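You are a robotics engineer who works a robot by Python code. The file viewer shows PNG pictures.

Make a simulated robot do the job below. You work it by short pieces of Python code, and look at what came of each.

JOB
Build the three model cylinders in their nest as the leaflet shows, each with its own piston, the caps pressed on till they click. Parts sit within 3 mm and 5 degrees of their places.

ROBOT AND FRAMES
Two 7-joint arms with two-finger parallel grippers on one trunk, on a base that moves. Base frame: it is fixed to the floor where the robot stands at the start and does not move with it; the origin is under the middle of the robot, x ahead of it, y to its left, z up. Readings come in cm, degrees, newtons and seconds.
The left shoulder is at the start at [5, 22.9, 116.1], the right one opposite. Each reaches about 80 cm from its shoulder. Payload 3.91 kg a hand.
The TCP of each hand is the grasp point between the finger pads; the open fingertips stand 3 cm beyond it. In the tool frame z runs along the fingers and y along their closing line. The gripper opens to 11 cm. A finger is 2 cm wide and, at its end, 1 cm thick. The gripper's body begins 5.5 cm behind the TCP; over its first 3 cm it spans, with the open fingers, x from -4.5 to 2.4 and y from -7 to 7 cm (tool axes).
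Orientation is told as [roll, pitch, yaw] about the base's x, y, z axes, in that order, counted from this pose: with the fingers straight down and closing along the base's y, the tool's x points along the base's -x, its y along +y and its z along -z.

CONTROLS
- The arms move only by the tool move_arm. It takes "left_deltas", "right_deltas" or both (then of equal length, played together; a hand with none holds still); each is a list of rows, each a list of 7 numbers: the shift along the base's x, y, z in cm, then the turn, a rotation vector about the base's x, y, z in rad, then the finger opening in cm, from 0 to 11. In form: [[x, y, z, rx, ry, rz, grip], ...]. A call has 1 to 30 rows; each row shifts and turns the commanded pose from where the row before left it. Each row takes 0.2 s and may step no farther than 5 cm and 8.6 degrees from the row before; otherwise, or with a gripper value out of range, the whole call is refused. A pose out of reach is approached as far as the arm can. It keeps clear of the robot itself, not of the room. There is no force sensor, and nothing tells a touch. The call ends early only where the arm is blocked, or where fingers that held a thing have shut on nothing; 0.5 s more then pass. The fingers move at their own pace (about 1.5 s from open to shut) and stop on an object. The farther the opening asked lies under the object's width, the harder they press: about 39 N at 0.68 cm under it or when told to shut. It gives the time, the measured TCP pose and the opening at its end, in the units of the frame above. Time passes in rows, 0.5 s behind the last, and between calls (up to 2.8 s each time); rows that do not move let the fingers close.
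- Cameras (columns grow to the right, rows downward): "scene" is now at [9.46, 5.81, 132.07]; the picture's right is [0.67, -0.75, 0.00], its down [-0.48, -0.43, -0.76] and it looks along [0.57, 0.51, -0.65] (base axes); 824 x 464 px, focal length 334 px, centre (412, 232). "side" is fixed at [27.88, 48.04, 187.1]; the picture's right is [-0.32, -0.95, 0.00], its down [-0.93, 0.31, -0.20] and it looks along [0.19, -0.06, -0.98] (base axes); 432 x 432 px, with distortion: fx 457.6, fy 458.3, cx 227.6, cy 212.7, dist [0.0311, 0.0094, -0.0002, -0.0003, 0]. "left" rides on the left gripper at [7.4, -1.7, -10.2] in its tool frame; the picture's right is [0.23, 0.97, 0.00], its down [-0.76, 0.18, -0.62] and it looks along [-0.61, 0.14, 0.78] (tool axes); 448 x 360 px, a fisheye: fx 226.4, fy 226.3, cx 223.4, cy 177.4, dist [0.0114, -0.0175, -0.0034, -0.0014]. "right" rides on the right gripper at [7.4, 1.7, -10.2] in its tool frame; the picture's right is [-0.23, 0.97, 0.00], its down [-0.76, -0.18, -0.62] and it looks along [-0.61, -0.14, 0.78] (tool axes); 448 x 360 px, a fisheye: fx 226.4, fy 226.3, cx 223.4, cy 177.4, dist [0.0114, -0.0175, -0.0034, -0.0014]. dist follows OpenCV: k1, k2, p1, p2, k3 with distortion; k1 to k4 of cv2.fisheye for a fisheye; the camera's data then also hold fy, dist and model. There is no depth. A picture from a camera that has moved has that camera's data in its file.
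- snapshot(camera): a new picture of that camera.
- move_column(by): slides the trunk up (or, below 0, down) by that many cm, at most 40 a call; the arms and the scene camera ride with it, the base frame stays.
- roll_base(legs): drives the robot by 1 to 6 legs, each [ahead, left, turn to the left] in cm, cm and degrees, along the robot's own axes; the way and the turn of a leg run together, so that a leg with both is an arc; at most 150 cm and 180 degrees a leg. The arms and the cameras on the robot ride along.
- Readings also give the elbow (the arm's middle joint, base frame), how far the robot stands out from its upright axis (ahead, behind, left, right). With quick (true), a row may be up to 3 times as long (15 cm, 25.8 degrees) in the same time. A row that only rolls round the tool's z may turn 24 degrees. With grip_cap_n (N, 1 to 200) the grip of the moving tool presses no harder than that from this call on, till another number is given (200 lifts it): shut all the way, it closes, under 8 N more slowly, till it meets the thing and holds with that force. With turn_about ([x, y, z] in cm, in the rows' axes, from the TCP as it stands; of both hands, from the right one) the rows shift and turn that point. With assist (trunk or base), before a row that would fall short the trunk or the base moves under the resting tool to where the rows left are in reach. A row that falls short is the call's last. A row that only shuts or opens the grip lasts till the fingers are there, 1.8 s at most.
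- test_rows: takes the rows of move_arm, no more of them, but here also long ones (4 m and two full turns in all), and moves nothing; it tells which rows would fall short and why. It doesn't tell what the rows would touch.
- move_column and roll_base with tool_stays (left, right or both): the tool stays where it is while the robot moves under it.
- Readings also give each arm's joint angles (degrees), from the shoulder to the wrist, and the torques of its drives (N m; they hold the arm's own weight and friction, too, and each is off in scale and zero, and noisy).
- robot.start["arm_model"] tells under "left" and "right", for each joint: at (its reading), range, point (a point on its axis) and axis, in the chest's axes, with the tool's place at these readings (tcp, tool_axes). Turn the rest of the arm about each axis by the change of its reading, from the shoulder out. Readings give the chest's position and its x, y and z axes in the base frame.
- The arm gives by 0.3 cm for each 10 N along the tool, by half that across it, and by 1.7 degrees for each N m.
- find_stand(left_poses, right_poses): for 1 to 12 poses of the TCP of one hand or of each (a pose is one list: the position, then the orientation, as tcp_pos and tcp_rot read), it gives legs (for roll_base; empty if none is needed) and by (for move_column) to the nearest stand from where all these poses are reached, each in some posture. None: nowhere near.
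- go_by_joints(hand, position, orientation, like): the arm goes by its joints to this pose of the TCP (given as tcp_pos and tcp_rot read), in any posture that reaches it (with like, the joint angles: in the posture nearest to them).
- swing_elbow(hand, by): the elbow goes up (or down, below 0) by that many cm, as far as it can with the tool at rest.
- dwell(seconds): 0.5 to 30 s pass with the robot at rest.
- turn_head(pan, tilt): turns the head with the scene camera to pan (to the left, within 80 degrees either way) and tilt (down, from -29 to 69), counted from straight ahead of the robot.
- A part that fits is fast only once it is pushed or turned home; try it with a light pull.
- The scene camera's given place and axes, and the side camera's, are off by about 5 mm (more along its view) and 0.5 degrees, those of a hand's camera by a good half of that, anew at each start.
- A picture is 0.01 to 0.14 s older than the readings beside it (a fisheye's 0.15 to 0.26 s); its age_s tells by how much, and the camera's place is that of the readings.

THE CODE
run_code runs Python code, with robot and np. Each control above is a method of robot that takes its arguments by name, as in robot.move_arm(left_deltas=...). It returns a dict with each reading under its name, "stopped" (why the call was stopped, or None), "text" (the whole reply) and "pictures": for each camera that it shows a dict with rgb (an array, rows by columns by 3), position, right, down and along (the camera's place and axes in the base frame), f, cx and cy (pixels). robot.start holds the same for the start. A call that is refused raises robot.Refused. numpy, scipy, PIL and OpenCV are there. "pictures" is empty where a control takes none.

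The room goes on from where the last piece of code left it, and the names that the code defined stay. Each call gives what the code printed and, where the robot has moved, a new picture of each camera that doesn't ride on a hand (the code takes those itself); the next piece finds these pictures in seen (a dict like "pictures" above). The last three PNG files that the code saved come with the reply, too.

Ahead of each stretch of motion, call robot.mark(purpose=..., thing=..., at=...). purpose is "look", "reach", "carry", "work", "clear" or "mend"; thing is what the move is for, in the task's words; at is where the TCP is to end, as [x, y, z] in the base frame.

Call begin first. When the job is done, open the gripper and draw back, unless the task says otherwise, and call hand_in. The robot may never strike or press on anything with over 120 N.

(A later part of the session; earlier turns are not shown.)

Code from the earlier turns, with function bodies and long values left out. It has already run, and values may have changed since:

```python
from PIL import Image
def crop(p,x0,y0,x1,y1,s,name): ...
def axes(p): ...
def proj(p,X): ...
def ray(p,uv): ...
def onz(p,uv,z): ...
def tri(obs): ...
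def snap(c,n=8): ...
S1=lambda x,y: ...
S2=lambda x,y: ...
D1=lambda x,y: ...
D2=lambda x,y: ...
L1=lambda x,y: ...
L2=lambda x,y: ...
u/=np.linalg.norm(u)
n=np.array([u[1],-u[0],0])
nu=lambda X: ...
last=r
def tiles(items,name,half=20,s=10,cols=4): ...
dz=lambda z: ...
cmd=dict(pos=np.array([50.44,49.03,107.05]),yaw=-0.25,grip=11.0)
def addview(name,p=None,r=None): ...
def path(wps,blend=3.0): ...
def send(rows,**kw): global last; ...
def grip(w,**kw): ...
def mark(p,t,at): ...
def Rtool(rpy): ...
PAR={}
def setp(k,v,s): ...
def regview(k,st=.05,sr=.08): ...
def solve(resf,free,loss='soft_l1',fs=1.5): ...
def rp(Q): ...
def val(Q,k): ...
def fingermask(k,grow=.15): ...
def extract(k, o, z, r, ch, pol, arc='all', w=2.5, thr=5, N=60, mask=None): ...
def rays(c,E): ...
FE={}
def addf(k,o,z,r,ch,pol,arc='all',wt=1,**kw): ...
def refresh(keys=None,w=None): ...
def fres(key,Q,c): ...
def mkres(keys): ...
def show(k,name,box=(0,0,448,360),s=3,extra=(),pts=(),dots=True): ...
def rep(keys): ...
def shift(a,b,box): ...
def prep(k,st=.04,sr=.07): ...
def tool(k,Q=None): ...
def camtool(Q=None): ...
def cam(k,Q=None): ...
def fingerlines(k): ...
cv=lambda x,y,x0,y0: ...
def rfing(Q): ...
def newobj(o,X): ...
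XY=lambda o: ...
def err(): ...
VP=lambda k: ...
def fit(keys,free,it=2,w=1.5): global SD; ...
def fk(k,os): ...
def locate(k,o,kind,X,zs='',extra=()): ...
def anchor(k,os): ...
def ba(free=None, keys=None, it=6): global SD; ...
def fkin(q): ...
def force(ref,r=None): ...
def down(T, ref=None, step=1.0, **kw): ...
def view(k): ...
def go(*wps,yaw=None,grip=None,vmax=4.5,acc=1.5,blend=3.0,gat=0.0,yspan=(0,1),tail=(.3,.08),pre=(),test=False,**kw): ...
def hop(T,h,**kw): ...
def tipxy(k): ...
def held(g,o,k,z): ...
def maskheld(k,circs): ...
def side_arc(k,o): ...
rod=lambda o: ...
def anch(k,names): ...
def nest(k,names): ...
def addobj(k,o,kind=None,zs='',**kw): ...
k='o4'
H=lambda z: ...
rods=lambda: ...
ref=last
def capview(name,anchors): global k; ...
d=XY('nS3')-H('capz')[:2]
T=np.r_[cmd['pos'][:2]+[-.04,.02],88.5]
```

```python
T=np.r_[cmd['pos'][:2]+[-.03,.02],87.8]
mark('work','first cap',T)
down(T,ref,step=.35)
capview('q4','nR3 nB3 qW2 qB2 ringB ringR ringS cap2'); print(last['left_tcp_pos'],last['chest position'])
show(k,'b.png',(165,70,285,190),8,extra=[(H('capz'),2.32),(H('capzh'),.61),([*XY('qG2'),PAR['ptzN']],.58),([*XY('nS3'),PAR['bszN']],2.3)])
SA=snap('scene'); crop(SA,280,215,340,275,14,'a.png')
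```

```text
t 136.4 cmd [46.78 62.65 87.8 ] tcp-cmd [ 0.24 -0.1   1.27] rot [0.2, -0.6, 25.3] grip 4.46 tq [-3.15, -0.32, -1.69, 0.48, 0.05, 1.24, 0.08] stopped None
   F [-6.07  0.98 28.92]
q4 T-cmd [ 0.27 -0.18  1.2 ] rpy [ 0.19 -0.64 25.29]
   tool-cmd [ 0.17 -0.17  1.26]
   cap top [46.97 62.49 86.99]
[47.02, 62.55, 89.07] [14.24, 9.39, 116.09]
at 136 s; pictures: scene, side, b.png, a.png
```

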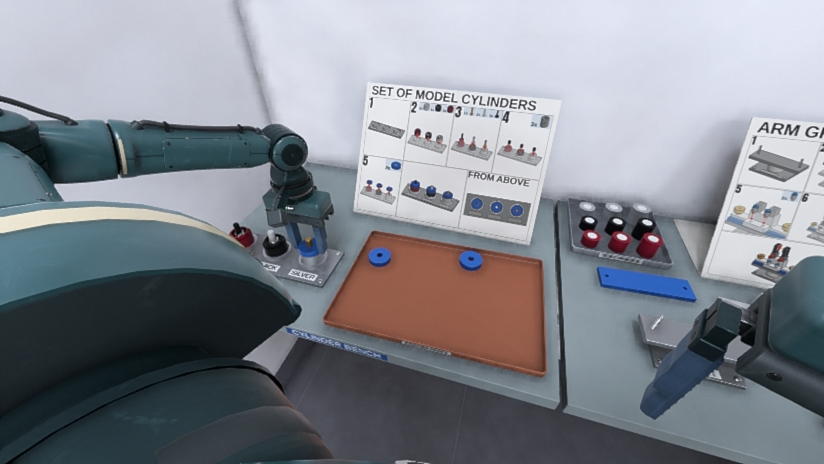

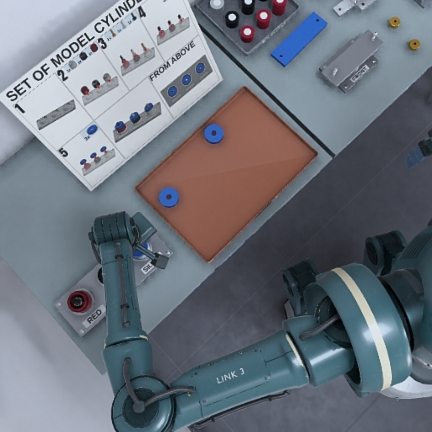

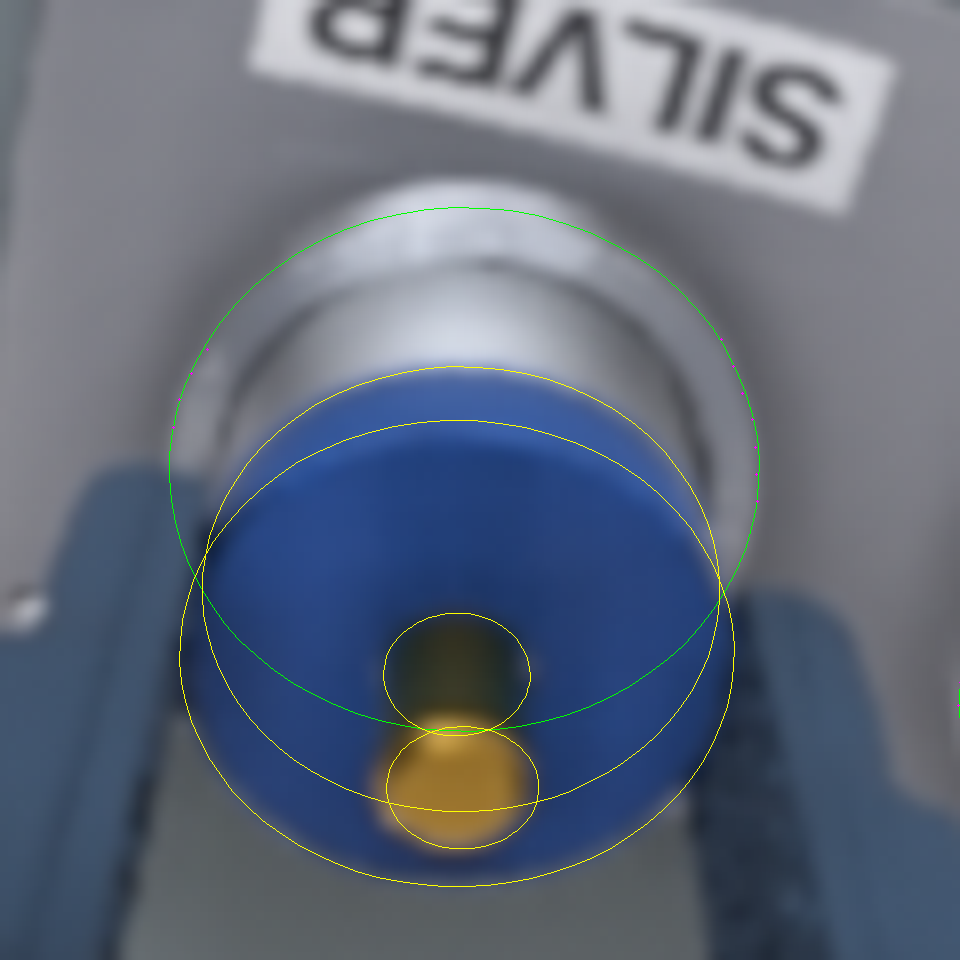

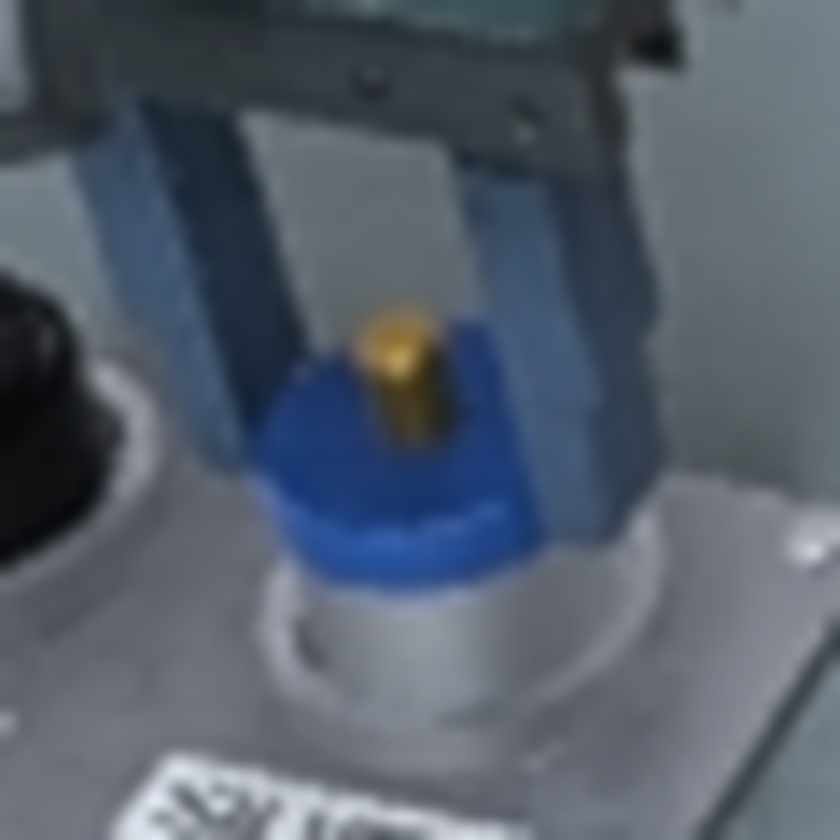

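```python
T=np.r_[cmd['pos'][:2]+[-.02,-.04],89.62]
mark('work','first cap',T)
down(T,ref,step=.6)
capview('l4','nR3 nB3 qW2 qB2 ringB ringR ringS cap2'); print(last['left_tcp_pos'],last['chest position'])
show(k,'b.png',(165,70,285,190),8,extra=[(H('capz'),2.32),(H('capzh'),.61),([*XY('qG2'),PAR['ptzN']],.58),([*XY('nS3'),PAR['bszN']],2.3)])
SB=snap('scene'); crop(SB,280,215,340,275,14,'a.png')
```

```text
t 137.7 cmd [46.76 62.61 89.62] tcp-cmd [ 0.17 -0.08 -0.36] rot [0.0, -0.1, 24.9] grip 4.43 tq [4.83, 7.17, 6.05, -0.3, 0.22, -0.49, -0.05] stopped None
   F [ 1.83  0.78 -5.79]
l4 T-cmd [ 0.13 -0.09 -0.34] rpy [-0.02 -0.12 24.96]
   tool-cmd [ 0.13 -0.07 -0.42]
   cap top [46.9  62.53 87.13]
[46.93, 62.53, 89.26] [14.41, 9.66, 116.1]
at 138 s; pictures: scene, side, b.png, a.png
```

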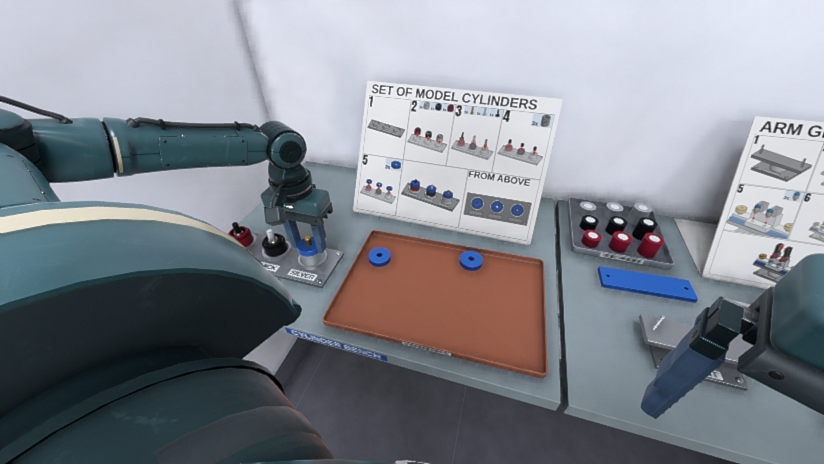

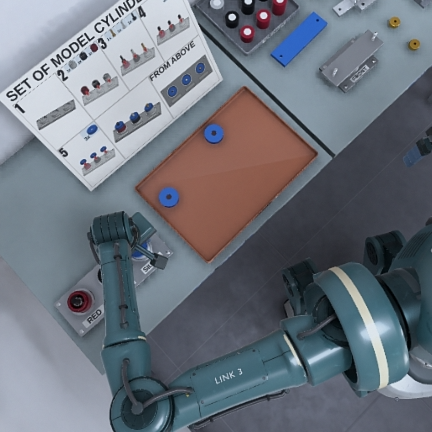

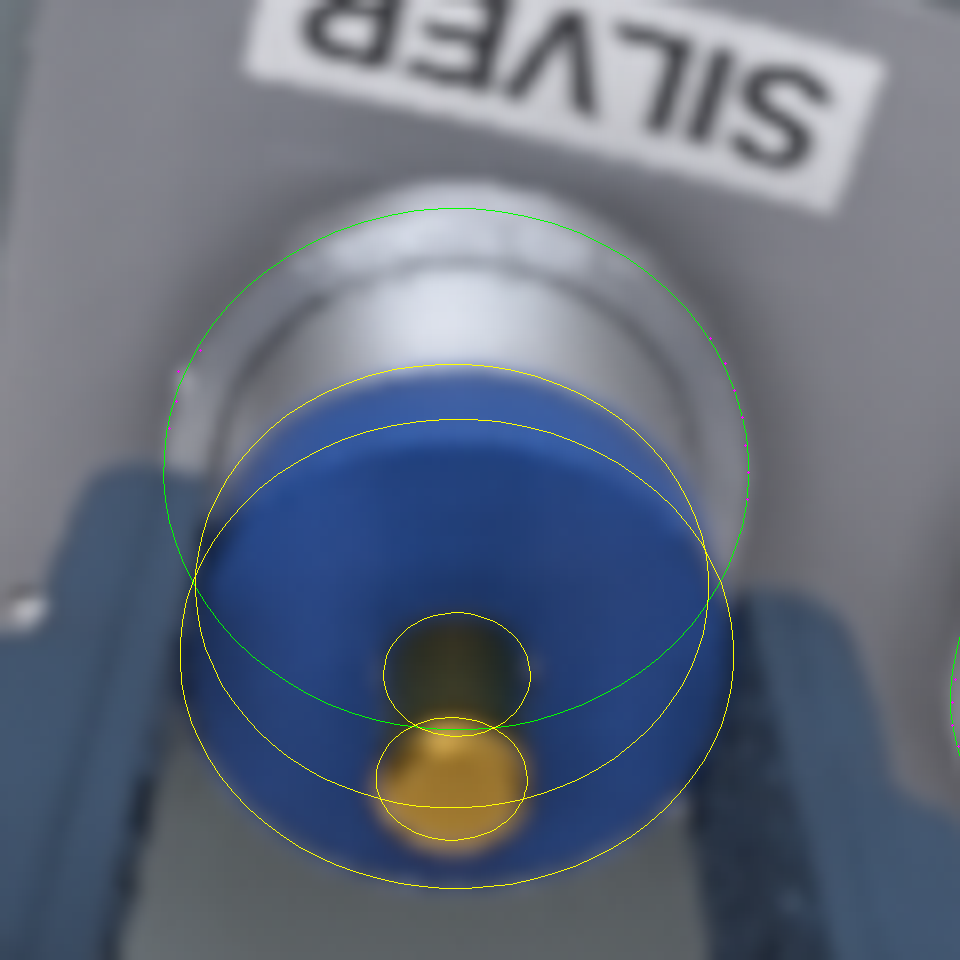

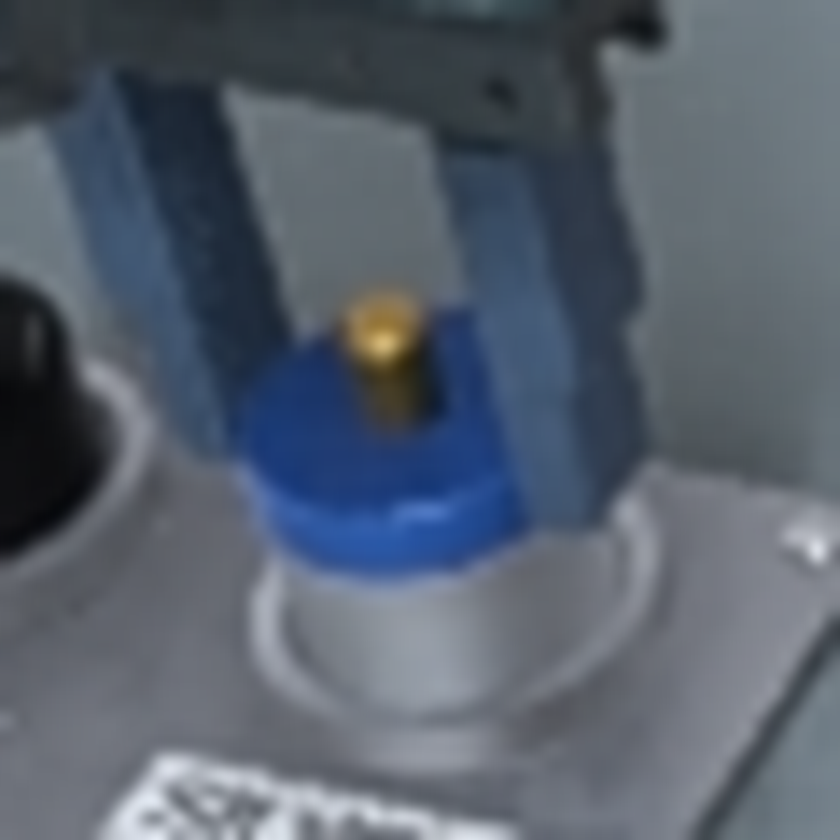

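```python
T=np.r_[cmd['pos'][:2]+[0,-.02],88.95]
mark('work','first cap',T)
down(T,ref,step=.4)
mark('clear','first cap',cmd['pos']+dz(.2))
send([[0,0,.2,0,0,0,0],[0,0,0,0,0,0,6.0]])
k='r4'; view(k); maskheld(k,rods()); anch(k,'nR3 nB3 qW2 qB2 ringB ringR ringS cap2')
show(k,'c.png',(165,70,285,190),8,extra=[([*XY('ringS'),86.94],2.32)])
T=[*(XY('cap2')-[.14,-.17]),87.9]
mark('reach','second cap',T)
go([*cmd['pos'][:2],93.6],[*T[:2],92.6],T,blend=2.3)
view('h5'); anchor('h5','cap3 ringS'); locate('h5','c2a','cap',XY('cap2')); print(XY('cap2'))
show('h5','a.png',(0,0,448,220),4,pts=[np.array([np.r_[XY('c2a'),83.3]+a*n+b*u for a,b in [(1,2.8),(1,3.8),(-1,3.8),(-1,2.8),(1,2.8)]])])
```

```text
t 138.4 cmd [46.76 62.59 88.95] tcp-cmd [ 0.27 -0.04  0.05] rot [0.1, -0.3, 25.1] grip 4.43 tq [2.3, 5.72, 3.59, 0.2, 0.05, 0.26, 0.08] stopped None
   F [-1.4   0.43  5.53]
t 139.1 cmd [46.76 62.59 89.15] tcp-cmd [ 0.22 -0.06 -0.22] rot [-0.1, 0.1, 25.1] grip 6.04 tq [3.86, 7.03, 5.22, 0.04, 0.12, -0.21, -0.04] stopped None
r4 T-cmd [ 0.15 -0.12 -0.16] rpy [-0.05  0.09 25.09]
   tool-cmd [ 0.1  -0.14 -0.23]
t 141.5 cmd [56.13 52.78 87.9 ] tcp-cmd [ 0.2  -0.17 -0.39] rot [-0.1, 0.2, 25.1] grip 6.04 tq [7.29, 5.34, 5.14, 1.1, -0.01, -0.01, 0.01] stopped None
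   q [62.3, 75.4, -74.3, 97.6, 81.9, -80.0, 47.3] elbow [28.3, 61.95, 112.05]
h5 T-cmd [ 0.16 -0.14 -0.39] rpy [-0.07  0.19 25.08]
anchor h5 [ 0.05 -0.01  0.08 -0.02 -0.02  0.04] med 0.17
c2a [56.28 52.58] rel tool [ 0.07 -0.02] [] [(60, 0.1), (24, 0.5), (21, 0.4)]
[56.27 52.61]
at 142 s; pictures: scene, side, c.png, a.png
```

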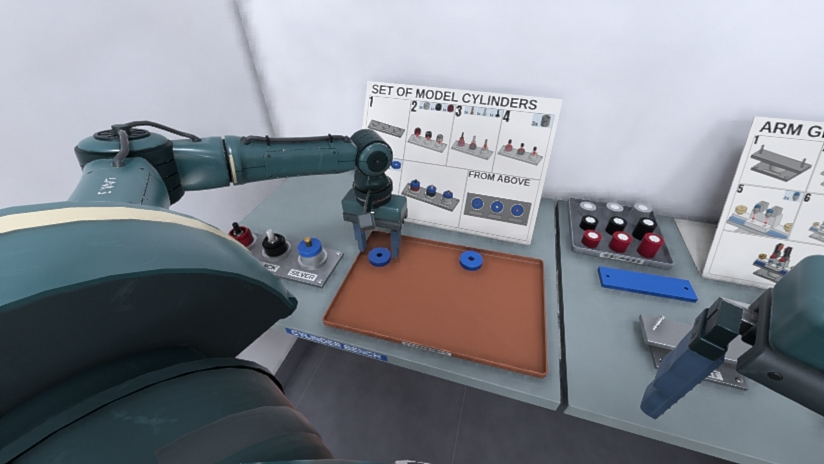

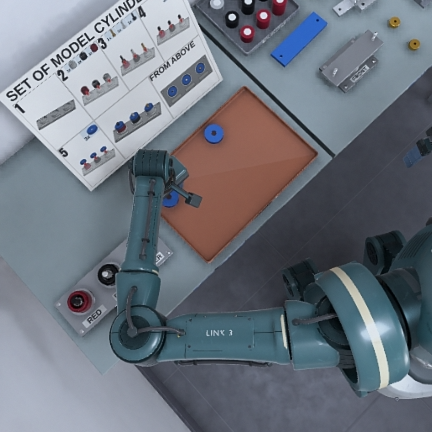

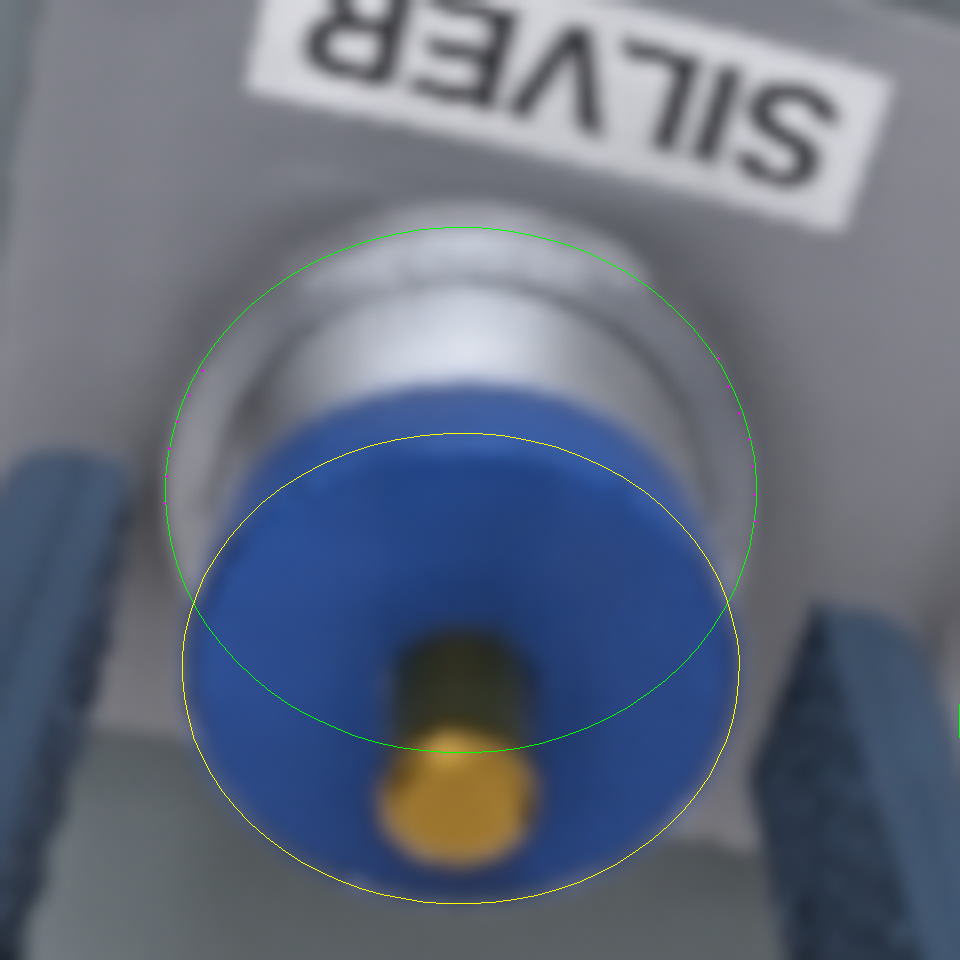

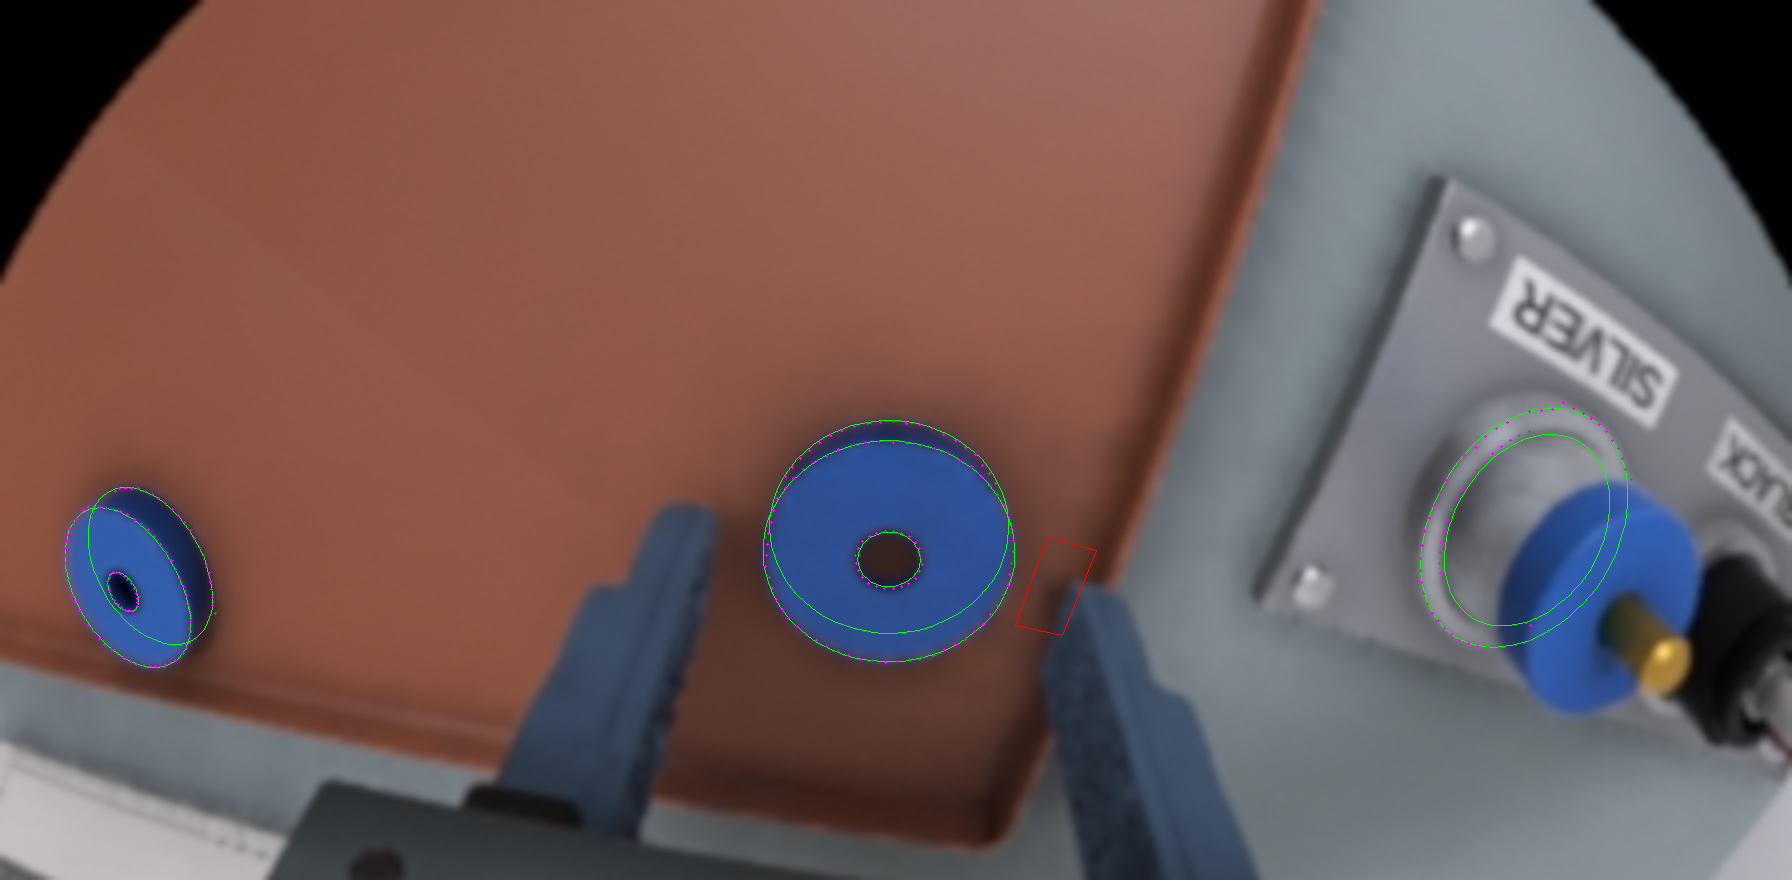

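```python
for q in fk('h5',['ringS']): del FE[q]
d=XY('c2a')-tipxy('h5'); print(d)
T=[*(cmd['pos'][:2]+d),86.08]
mark('reach','second cap',T); ref=last
cmd['grip']=5.35
down(T,ref,step=.7)
view('a5'); assert -.55<err()[2]<-.15
anchor('a5','cap3')
X,q=locate('a5','c2b','cap',XY('c2a'))
assert np.linalg.norm(X-XY('c2a'))<.25 and sum(v[0] for v in q.values())>60
grip(0)
view('g5'); anchor('g5','cap3'); locate('g5','c2c','cap',XY('c2b')); print(tool('g5')[0])
show('g5','c.png',(170,90,280,190),9)
assert 4.3<last['left_grip_width']<4.7
T=[*(XY('qW2')-[.1,-.13]),92.35]
mark('carry','second cap',T)
go([*cmd['pos'][:2],95],[*T[:2],95.2],T,blend=2.6)
k='o5'; view(k); H=lambda z:held('g5','c2c',k,z)
maskheld(k,[(H('trayz')-dz(.2),H('capz'),2.45)]+rods())
newobj('kS',XY('ringS')); setp('kSz',86.95,.3); newobj('qG3',XY('ringS'))
_nest2=nest
def nest(k,names):
    for o in names.split():
        if o[0]=='k': addf(k,o,o+'z','capR','BR',-1,'far')
        else: _nest2(k,o)
nest(k,'nR3 nB3 qB2 kS qG3 ringB ringR ringS')
ba(it=4); refresh(w=1.5); ba(it=3); rep(['nR3x','nR3y','qB2x','qB2y','qW2x','qW2y','nB3x','nB3y','kSx','kSy','kSz','qG3x','qG3y','ringSx','ringSy'])
d=XY('qW2')-H('capz')[:2]; print('d',d,H('trayz'),'T-cmd',tool(k)[0]-cmd['pos'])
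show(k,'a.png',(0,0,448,220),4)
show(k,'b.png',(165,70,285,190),8,extra=[(H('capz'),2.32),(H('trayz'),2.3),(H('capzh'),.61),([*XY('qW2'),PAR['ptzN']],.58)])
```

```text
[-0.06 -0.02]
t 142.6 cmd [56.06 52.76 86.08] tcp-cmd [ 0.24 -0.12 -0.16] rot [-0.1, 0.2, 25.1] grip 5.32 tq [7.6, 5.33, 4.97, 1.01, 0.02, -0.05, 0.03] stopped None
   F [ 0.2   0.01 -0.06]
a5 T-cmd [ 0.2  -0.16 -0.18] rpy [-0.04  0.12 25.11]
anchor a5 [-0.01 -0.09 -0.04  0.01  0.02 -0.03] med 0.13
c2b [56.31 52.59] rel tool [-0.1   0.04] [] [(54, 0.11), (24, 0.5), (21, 0.1)]
t 143.6 cmd [56.06 52.76 86.08] tcp-cmd [ 0.24 -0.12 -0.16] rot [-0.1, 0.2, 25.1] grip 4.44 tq [7.85, 5.93, 5.32, 1.04, 0.0, -0.04, 0.01] stopped None
g5 T-cmd [ 0.2  -0.16 -0.18] rpy [-0.04  0.12 25.11]
anchor g5 [-0.02 -0.08 -0.08  0.01  0.03 -0.03] med 0.2
c2c [56.32 52.56] rel tool [-0.09 -0.  ] [] [(39, 0.1), (24, 0.51), (19, 0.2)]
[56.24 52.53 85.83]
t 146.2 cmd [43.21 70.42 92.35] tcp-cmd [ 0.27  0.07 -0.23] rot [-0.1, 0.2, 25.1] grip 4.44 tq [2.62, 7.44, 5.35, -0.58, -0.01, -0.01, 0.08] stopped None
   q [64.5, 102.9, -79.6, 92.3, 95.1, -75.6, 14.6] elbow [15.21, 63.35, 118.59]
o5 T-cmd [ 0.17  0.03 -0.26] rpy [-0.06  0.19 25.1 ]
med res px 0.183
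med res px 0.188
nR3x 39.89(0.03), nR3y 77.94(0.03), qB2x 39.91(0.03), qB2y 77.90(0.03), qW2x 43.31(0.03), qW2y 70.29(0.03), nB3x 43.36(0.03), nB3y 70.28(0.03), kSx 47.03(0.10), kSy 62.43(0.04), kSz 86.71(0.12), qG3x 46.86(0.04), qG3y 62.45(0.04), ringSx 46.89(0.03), ringSy 62.51(0.02)
d [-0.11 -0.19] [43.42 70.48 88.97] T-cmd [ 0.13  0.03 -0.09]
at 146 s; pictures: scene, side, c.png, a.png, b.png
```

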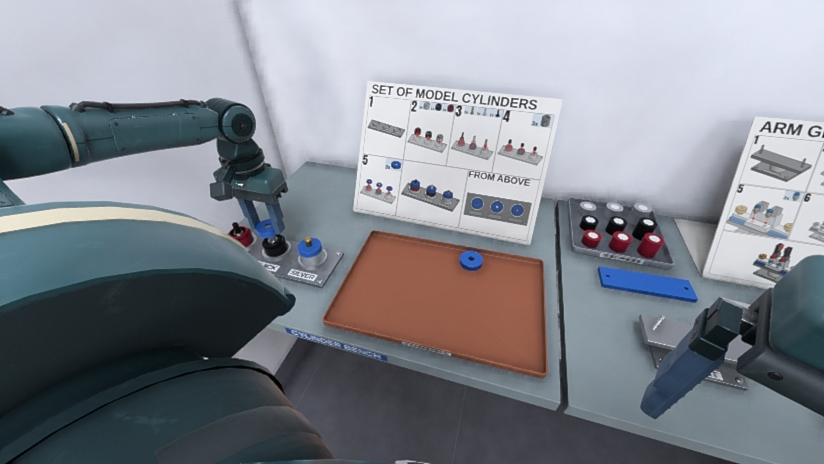

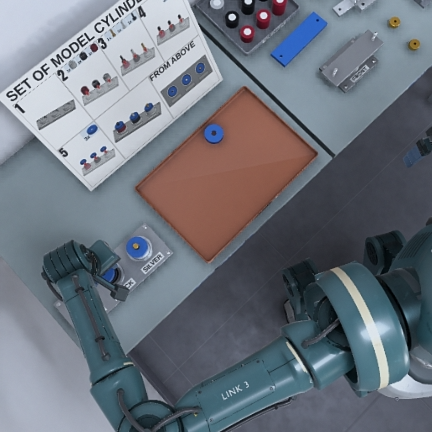

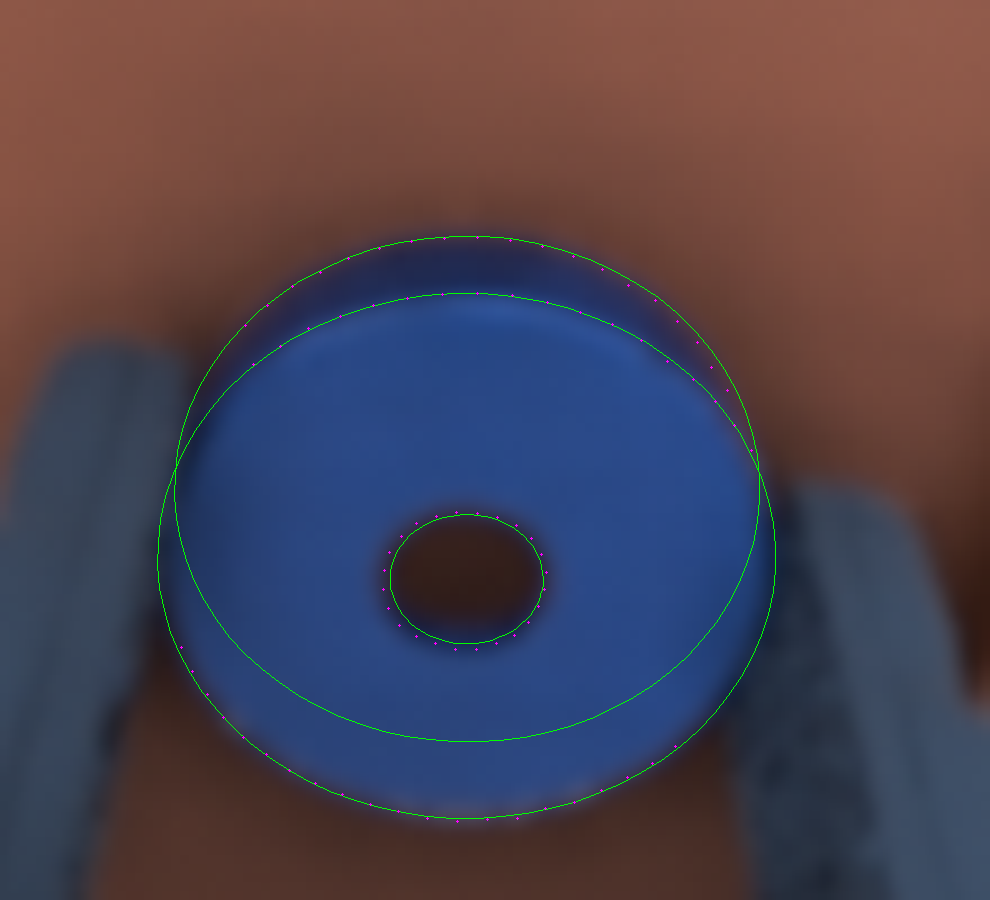

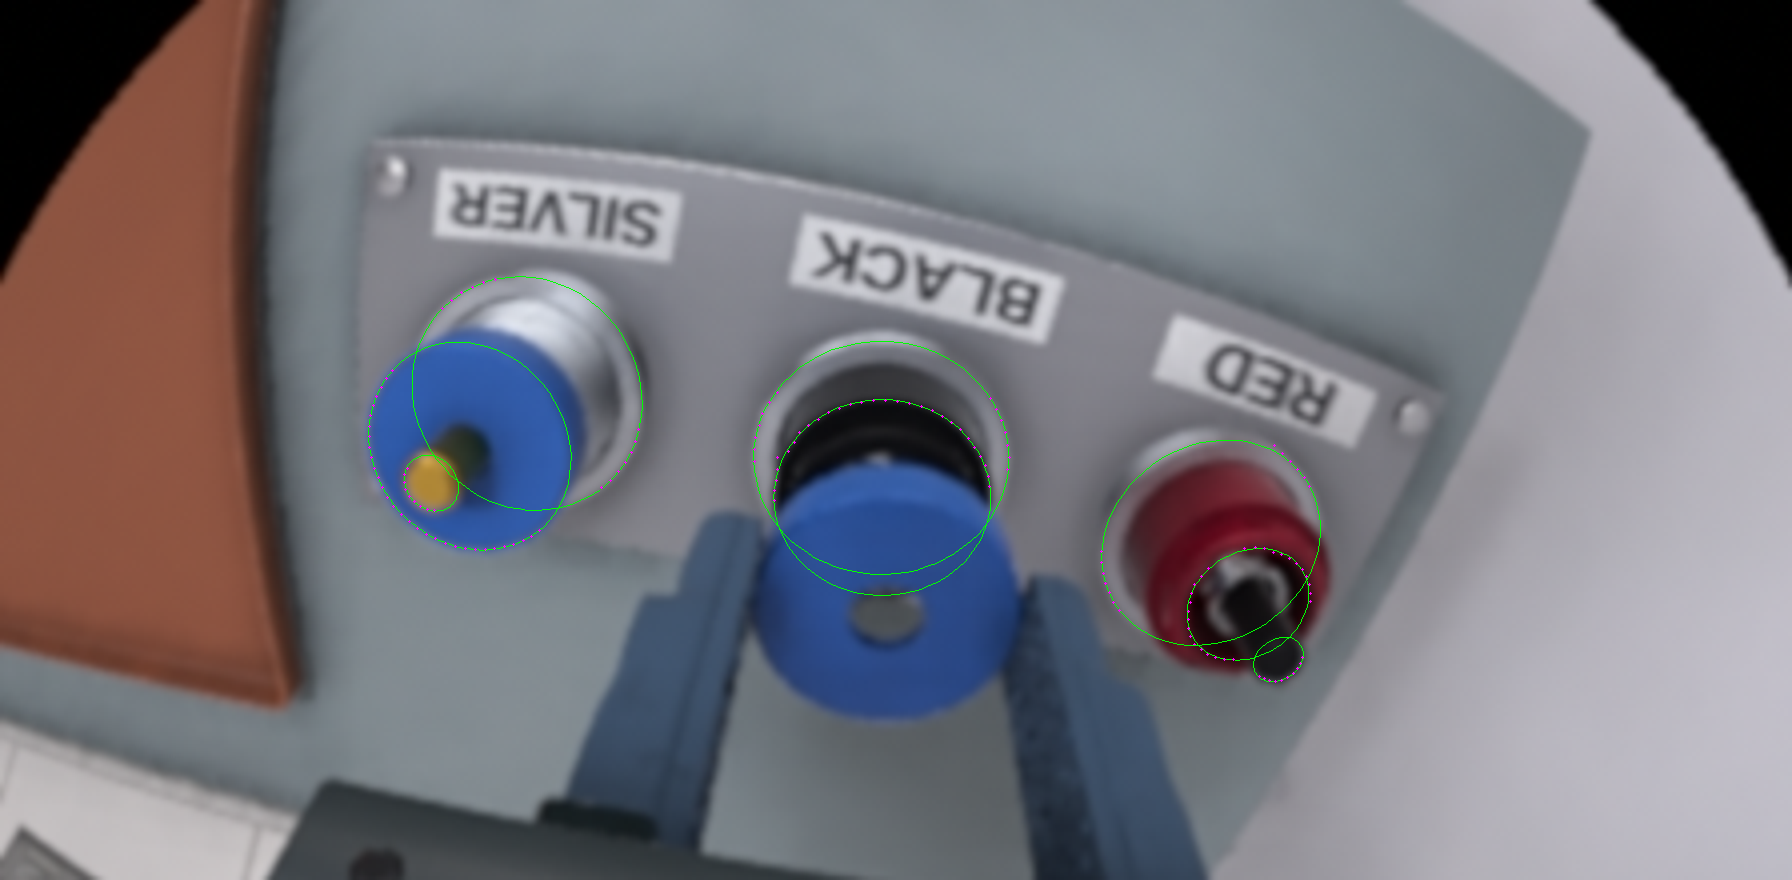

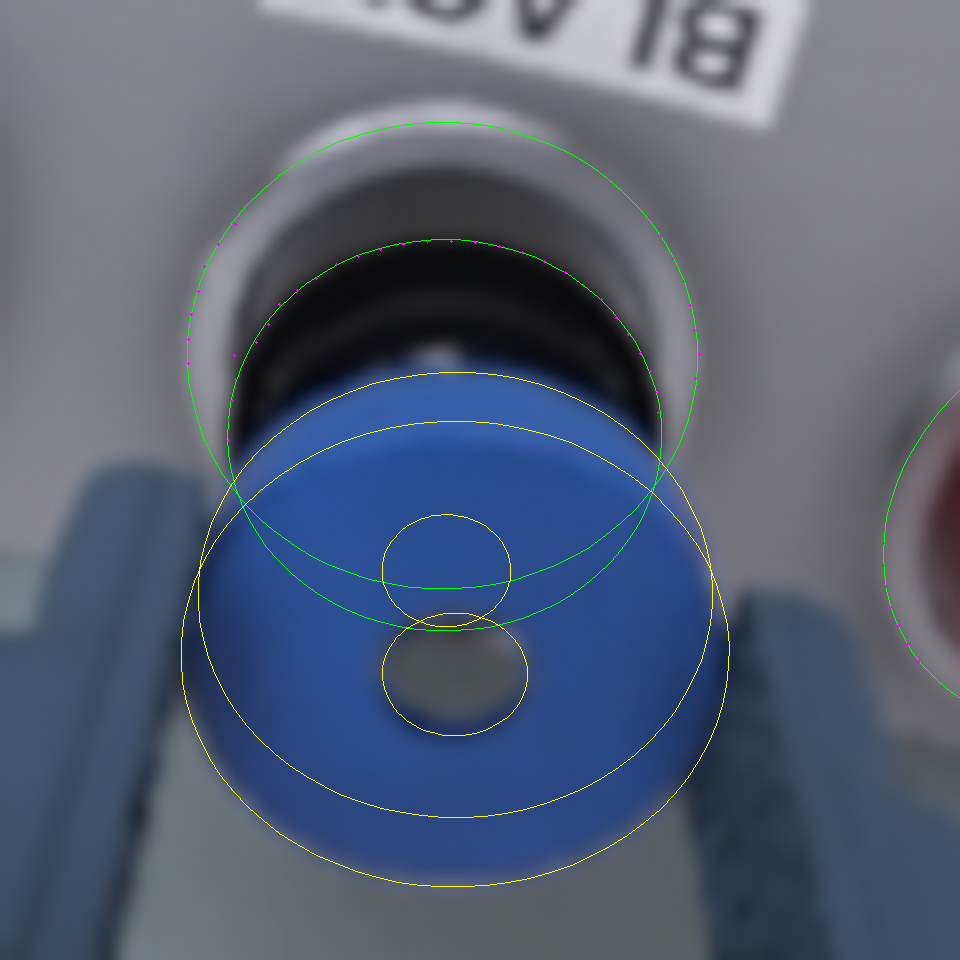

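```python
ref=last
A5='nR3 nB3 qB2 qG3 ringB ringR ringS'
T=np.r_[cmd['pos'][:2]+[-.08,-.17],89.6]
mark('carry','second cap',T)
send([[-.06,-.13,-.25,0,0,0,0],[-.02,-.04,-.4,0,0,0,0],[0,0,-.45,0,0,0,0],[0,0,-.27,0,0,0,0],[0,0,-.08,0,0,0,0]]); print(force(ref))
capview('i5',A5); d=XY('nB3')-H('capz')[:2]; print(d)
show(k,'a.png',(165,70,285,190),8,extra=[(H('capz'),2.32),(H('capzh'),.61),([*XY('qW2'),PAR['ptzN']],.58)])
if err()[2]<.02 and force(ref)[2]<3.5:
    T[:2]=cmd['pos'][:2]+np.clip(.5*d,-.05,.05)
    down(T,ref,step=.6)
    capview('j5',A5)
    show(k,'b.png',(165,70,285,190),8,extra=[(H('capz'),2.32),(H('capzh'),.61),([*XY('qW2'),PAR['ptzN']],.58)])
```

```text
t 147.3 cmd [43.13 70.25 90.9 ] tcp-cmd [ 0.23 -0.15  0.41] rot [0.2, 0.0, 25.2] grip 4.44 tq [0.64, 4.36, 2.57, 0.08, 0.23, 0.18, 0.01] stopped None
[-1.19  1.01 10.4 ]
i5 T-cmd [ 0.25 -0.13  0.34] rpy [ 0.23 -0.12 25.18]
   tool-cmd [ 0.17 -0.16  0.28]
   cap top [43.39 70.13 88.98]
[-0.03  0.15]
at 147 s; pictures: scene, side, a.png
```

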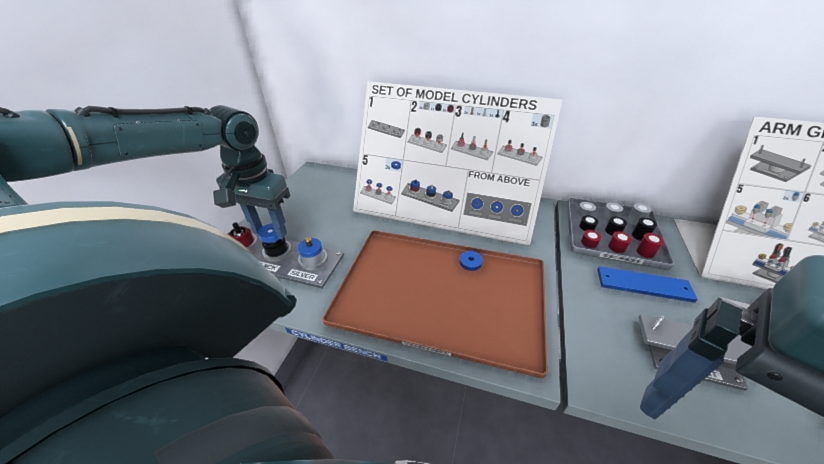

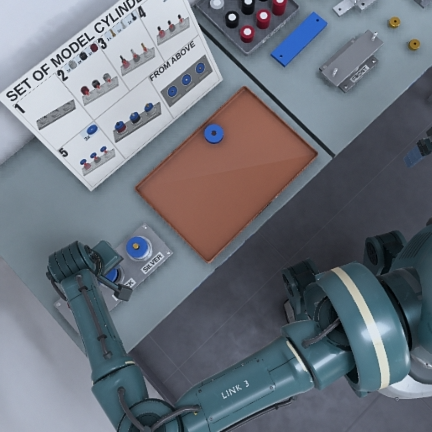

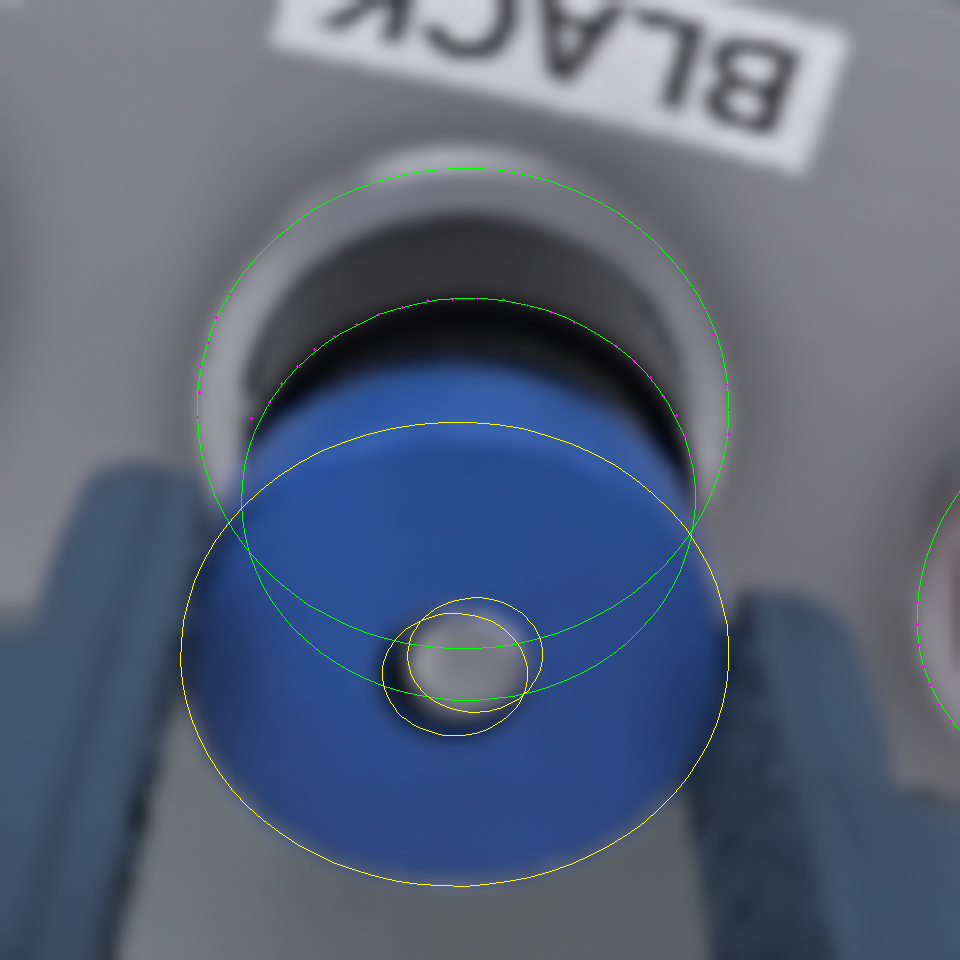

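```python
T=cmd['pos']+[-.05,.16,0]
mark('mend','second cap',T)
send([[0,0,.5,0,0,0,0],[-.04,.12,.2,0,0,0,0],[-.01,.04,0,0,0,0,0],[0,0,-.3,0,0,0,0],[0,0,-.3,0,0,0,0],[0,0,-.1,0,0,0,0]]); print(force(ref))
capview('i5b',A5); d=XY('nB3')-H('capz')[:2]; print(d)
show(k,'a.png',(165,70,285,190),8,extra=[(H('capz'),2.32),(H('capzh'),.61),([*XY('qW2'),PAR['ptzN']],.58)])
if err()[2]<.02 and force(ref)[2]<3.5:
    T=np.r_[cmd['pos'][:2]+np.clip(.5*d,-.05,.05),89.6]
    mark('carry','second cap',T)
    down(T,ref,step=.6)
    capview('j5',A5)
    show(k,'b.png',(165,70,285,190),8,extra=[(H('capz'),2.32),(H('capzh'),.61),([*XY('qW2'),PAR['ptzN']],.58)])
```

```text
t 148.9 cmd [43.08 70.41 90.9 ] tcp-cmd [ 0.22 -0.17 -0.22] rot [-0.1, 0.2, 25.1] grip 4.44 tq [2.4, 7.08, 5.0, -0.87, -0.01, -0.08, -0.03] stopped None
[ 0.27 -0.05  0.92]
i5b T-cmd [ 0.21 -0.18 -0.24] rpy [-0.08  0.15 25.1 ]
   tool-cmd [ 0.19 -0.17 -0.2 ]
   cap top [43.35 70.27 88.5 ]
[0.01 0.01]
t 150.0 cmd [43.09 70.41 89.6 ] tcp-cmd [ 0.3  -0.09 -0.15] rot [-0.1, 0.2, 25.1] grip 4.44 tq [1.84, 7.11, 4.41, 0.18, -0.04, 0.0, 0.05] stopped None
   F [-0.01  0.16  3.18]
j5 T-cmd [ 0.24 -0.1  -0.18] rpy [-0.05  0.12 25.08]
   tool-cmd [ 0.22 -0.14 -0.23]
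   cap top [43.39 70.3  87.16]
at 150 s; pictures: scene, side, a.png, b.png
```

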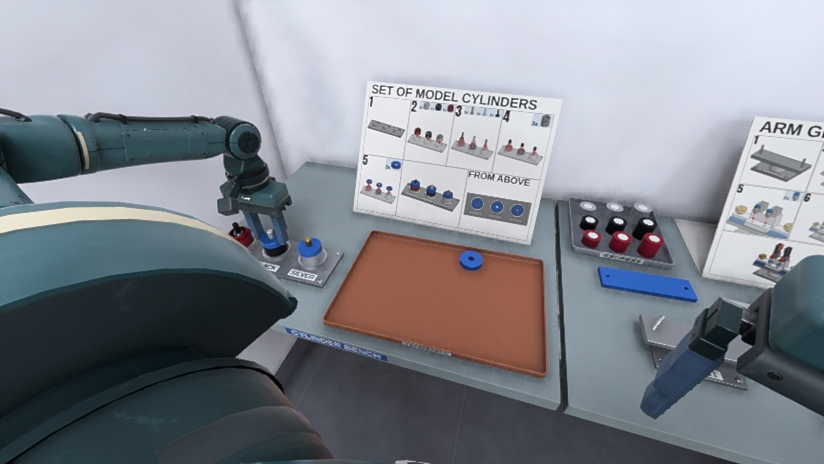

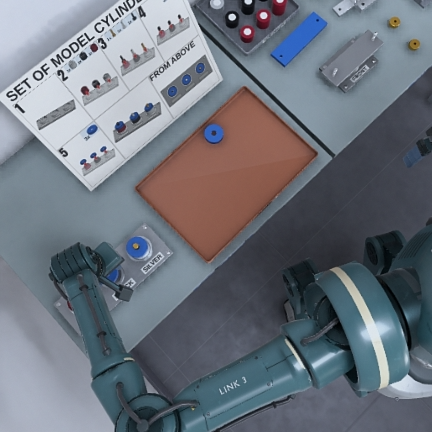

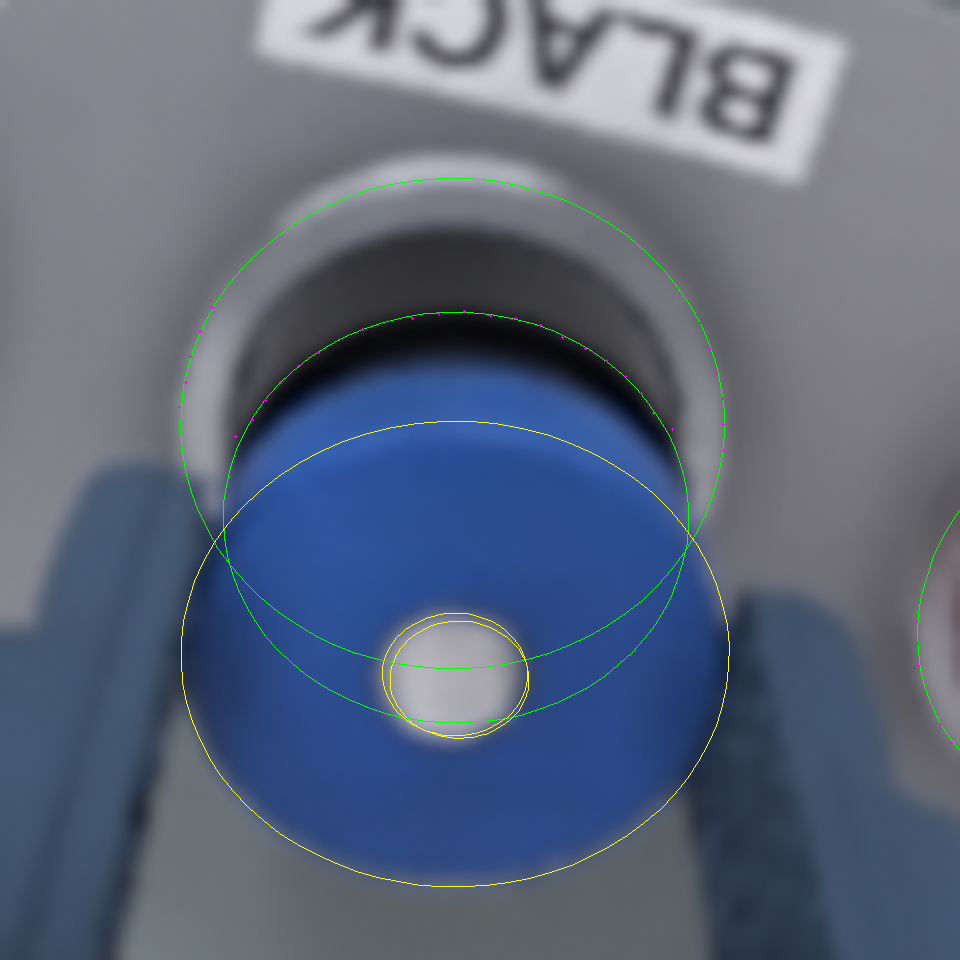

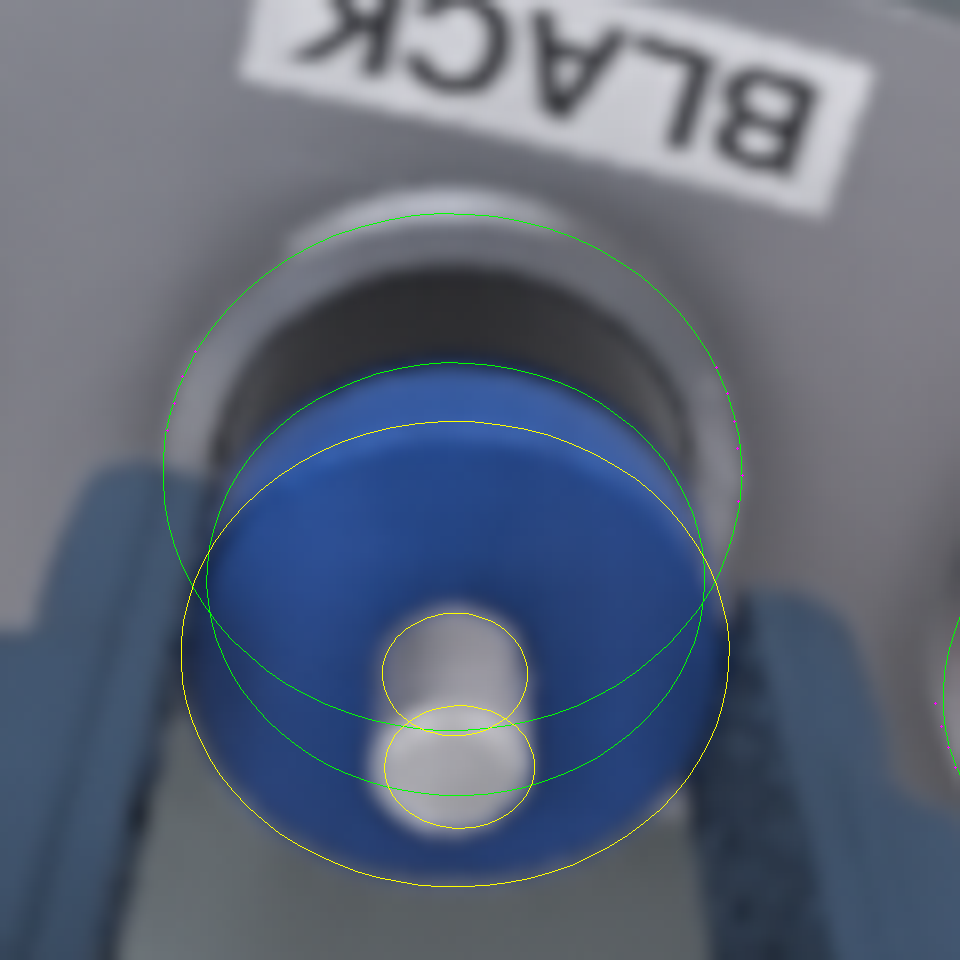

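```python
A5='nR3 qB2 qG3 ringB ringR ringS'
T=np.r_[cmd['pos'][:2]+[-.03,-.02],88.0]
mark('work','second cap',T)
down(T,ref,step=.4)
capview('q5',A5); print(last['left_tcp_pos'])
show(k,'a.png',(165,70,285,190),8,extra=[(H('capz'),2.32),(H('capzh'),.61),([*XY('nB3'),PAR['ptzN']],.58)])
SA=snap('scene')
assert H('capzh')[2]<87.1
T=np.r_[cmd['pos'][:2],89.95]
mark('work','second cap',T)
down(T,ref,step=.6)
capview('l5',A5); print(last['left_tcp_pos'])
show(k,'b.png',(165,70,285,190),8,extra=[(H('capz'),2.32),(H('capzh'),.61),([*XY('nB3'),PAR['ptzN']],.58)])
SB=snap('scene')
Image.fromarray(np.hstack([s['rgb'][210:265,245:300] for s in (SA,SB)])).resize((1430,715),Image.BICUBIC).save('c.png')
```

```text
t 151.1 cmd [43.06 70.39 88.  ] tcp-cmd [ 0.19 -0.25  1.2 ] rot [0.0, -0.5, 25.1] grip 4.44 tq [-4.33, 1.75, -2.98, 0.47, 0.02, 0.53, -0.06] stopped None
   F [-2.46 -0.41 30.58]
q5 T-cmd [ 0.18 -0.2   1.2 ] rpy [ 0.03 -0.53 25.19]
   tool-cmd [ 0.19 -0.17  1.25]
   cap top [43.35 70.27 87.04]
[43.25, 70.14, 89.2]
t 152.4 cmd [43.06 70.39 89.95] tcp-cmd [ 0.27 -0.04 -0.44] rot [0.0, -0.2, 25.0] grip 4.44 tq [2.85, 7.95, 4.9, -0.15, 0.11, -0.46, 0.04] stopped None
   F [ 1.89  1.05 -1.11]
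l5 T-cmd [ 0.23 -0.1  -0.36] rpy [ 0.02 -0.27 25.05]
   tool-cmd [ 0.21 -0.16 -0.41]
   cap top [43.36 70.27 87.34]
[43.33, 70.35, 89.51]
at 152 s; pictures: scene, side, a.png, b.png, c.png
```

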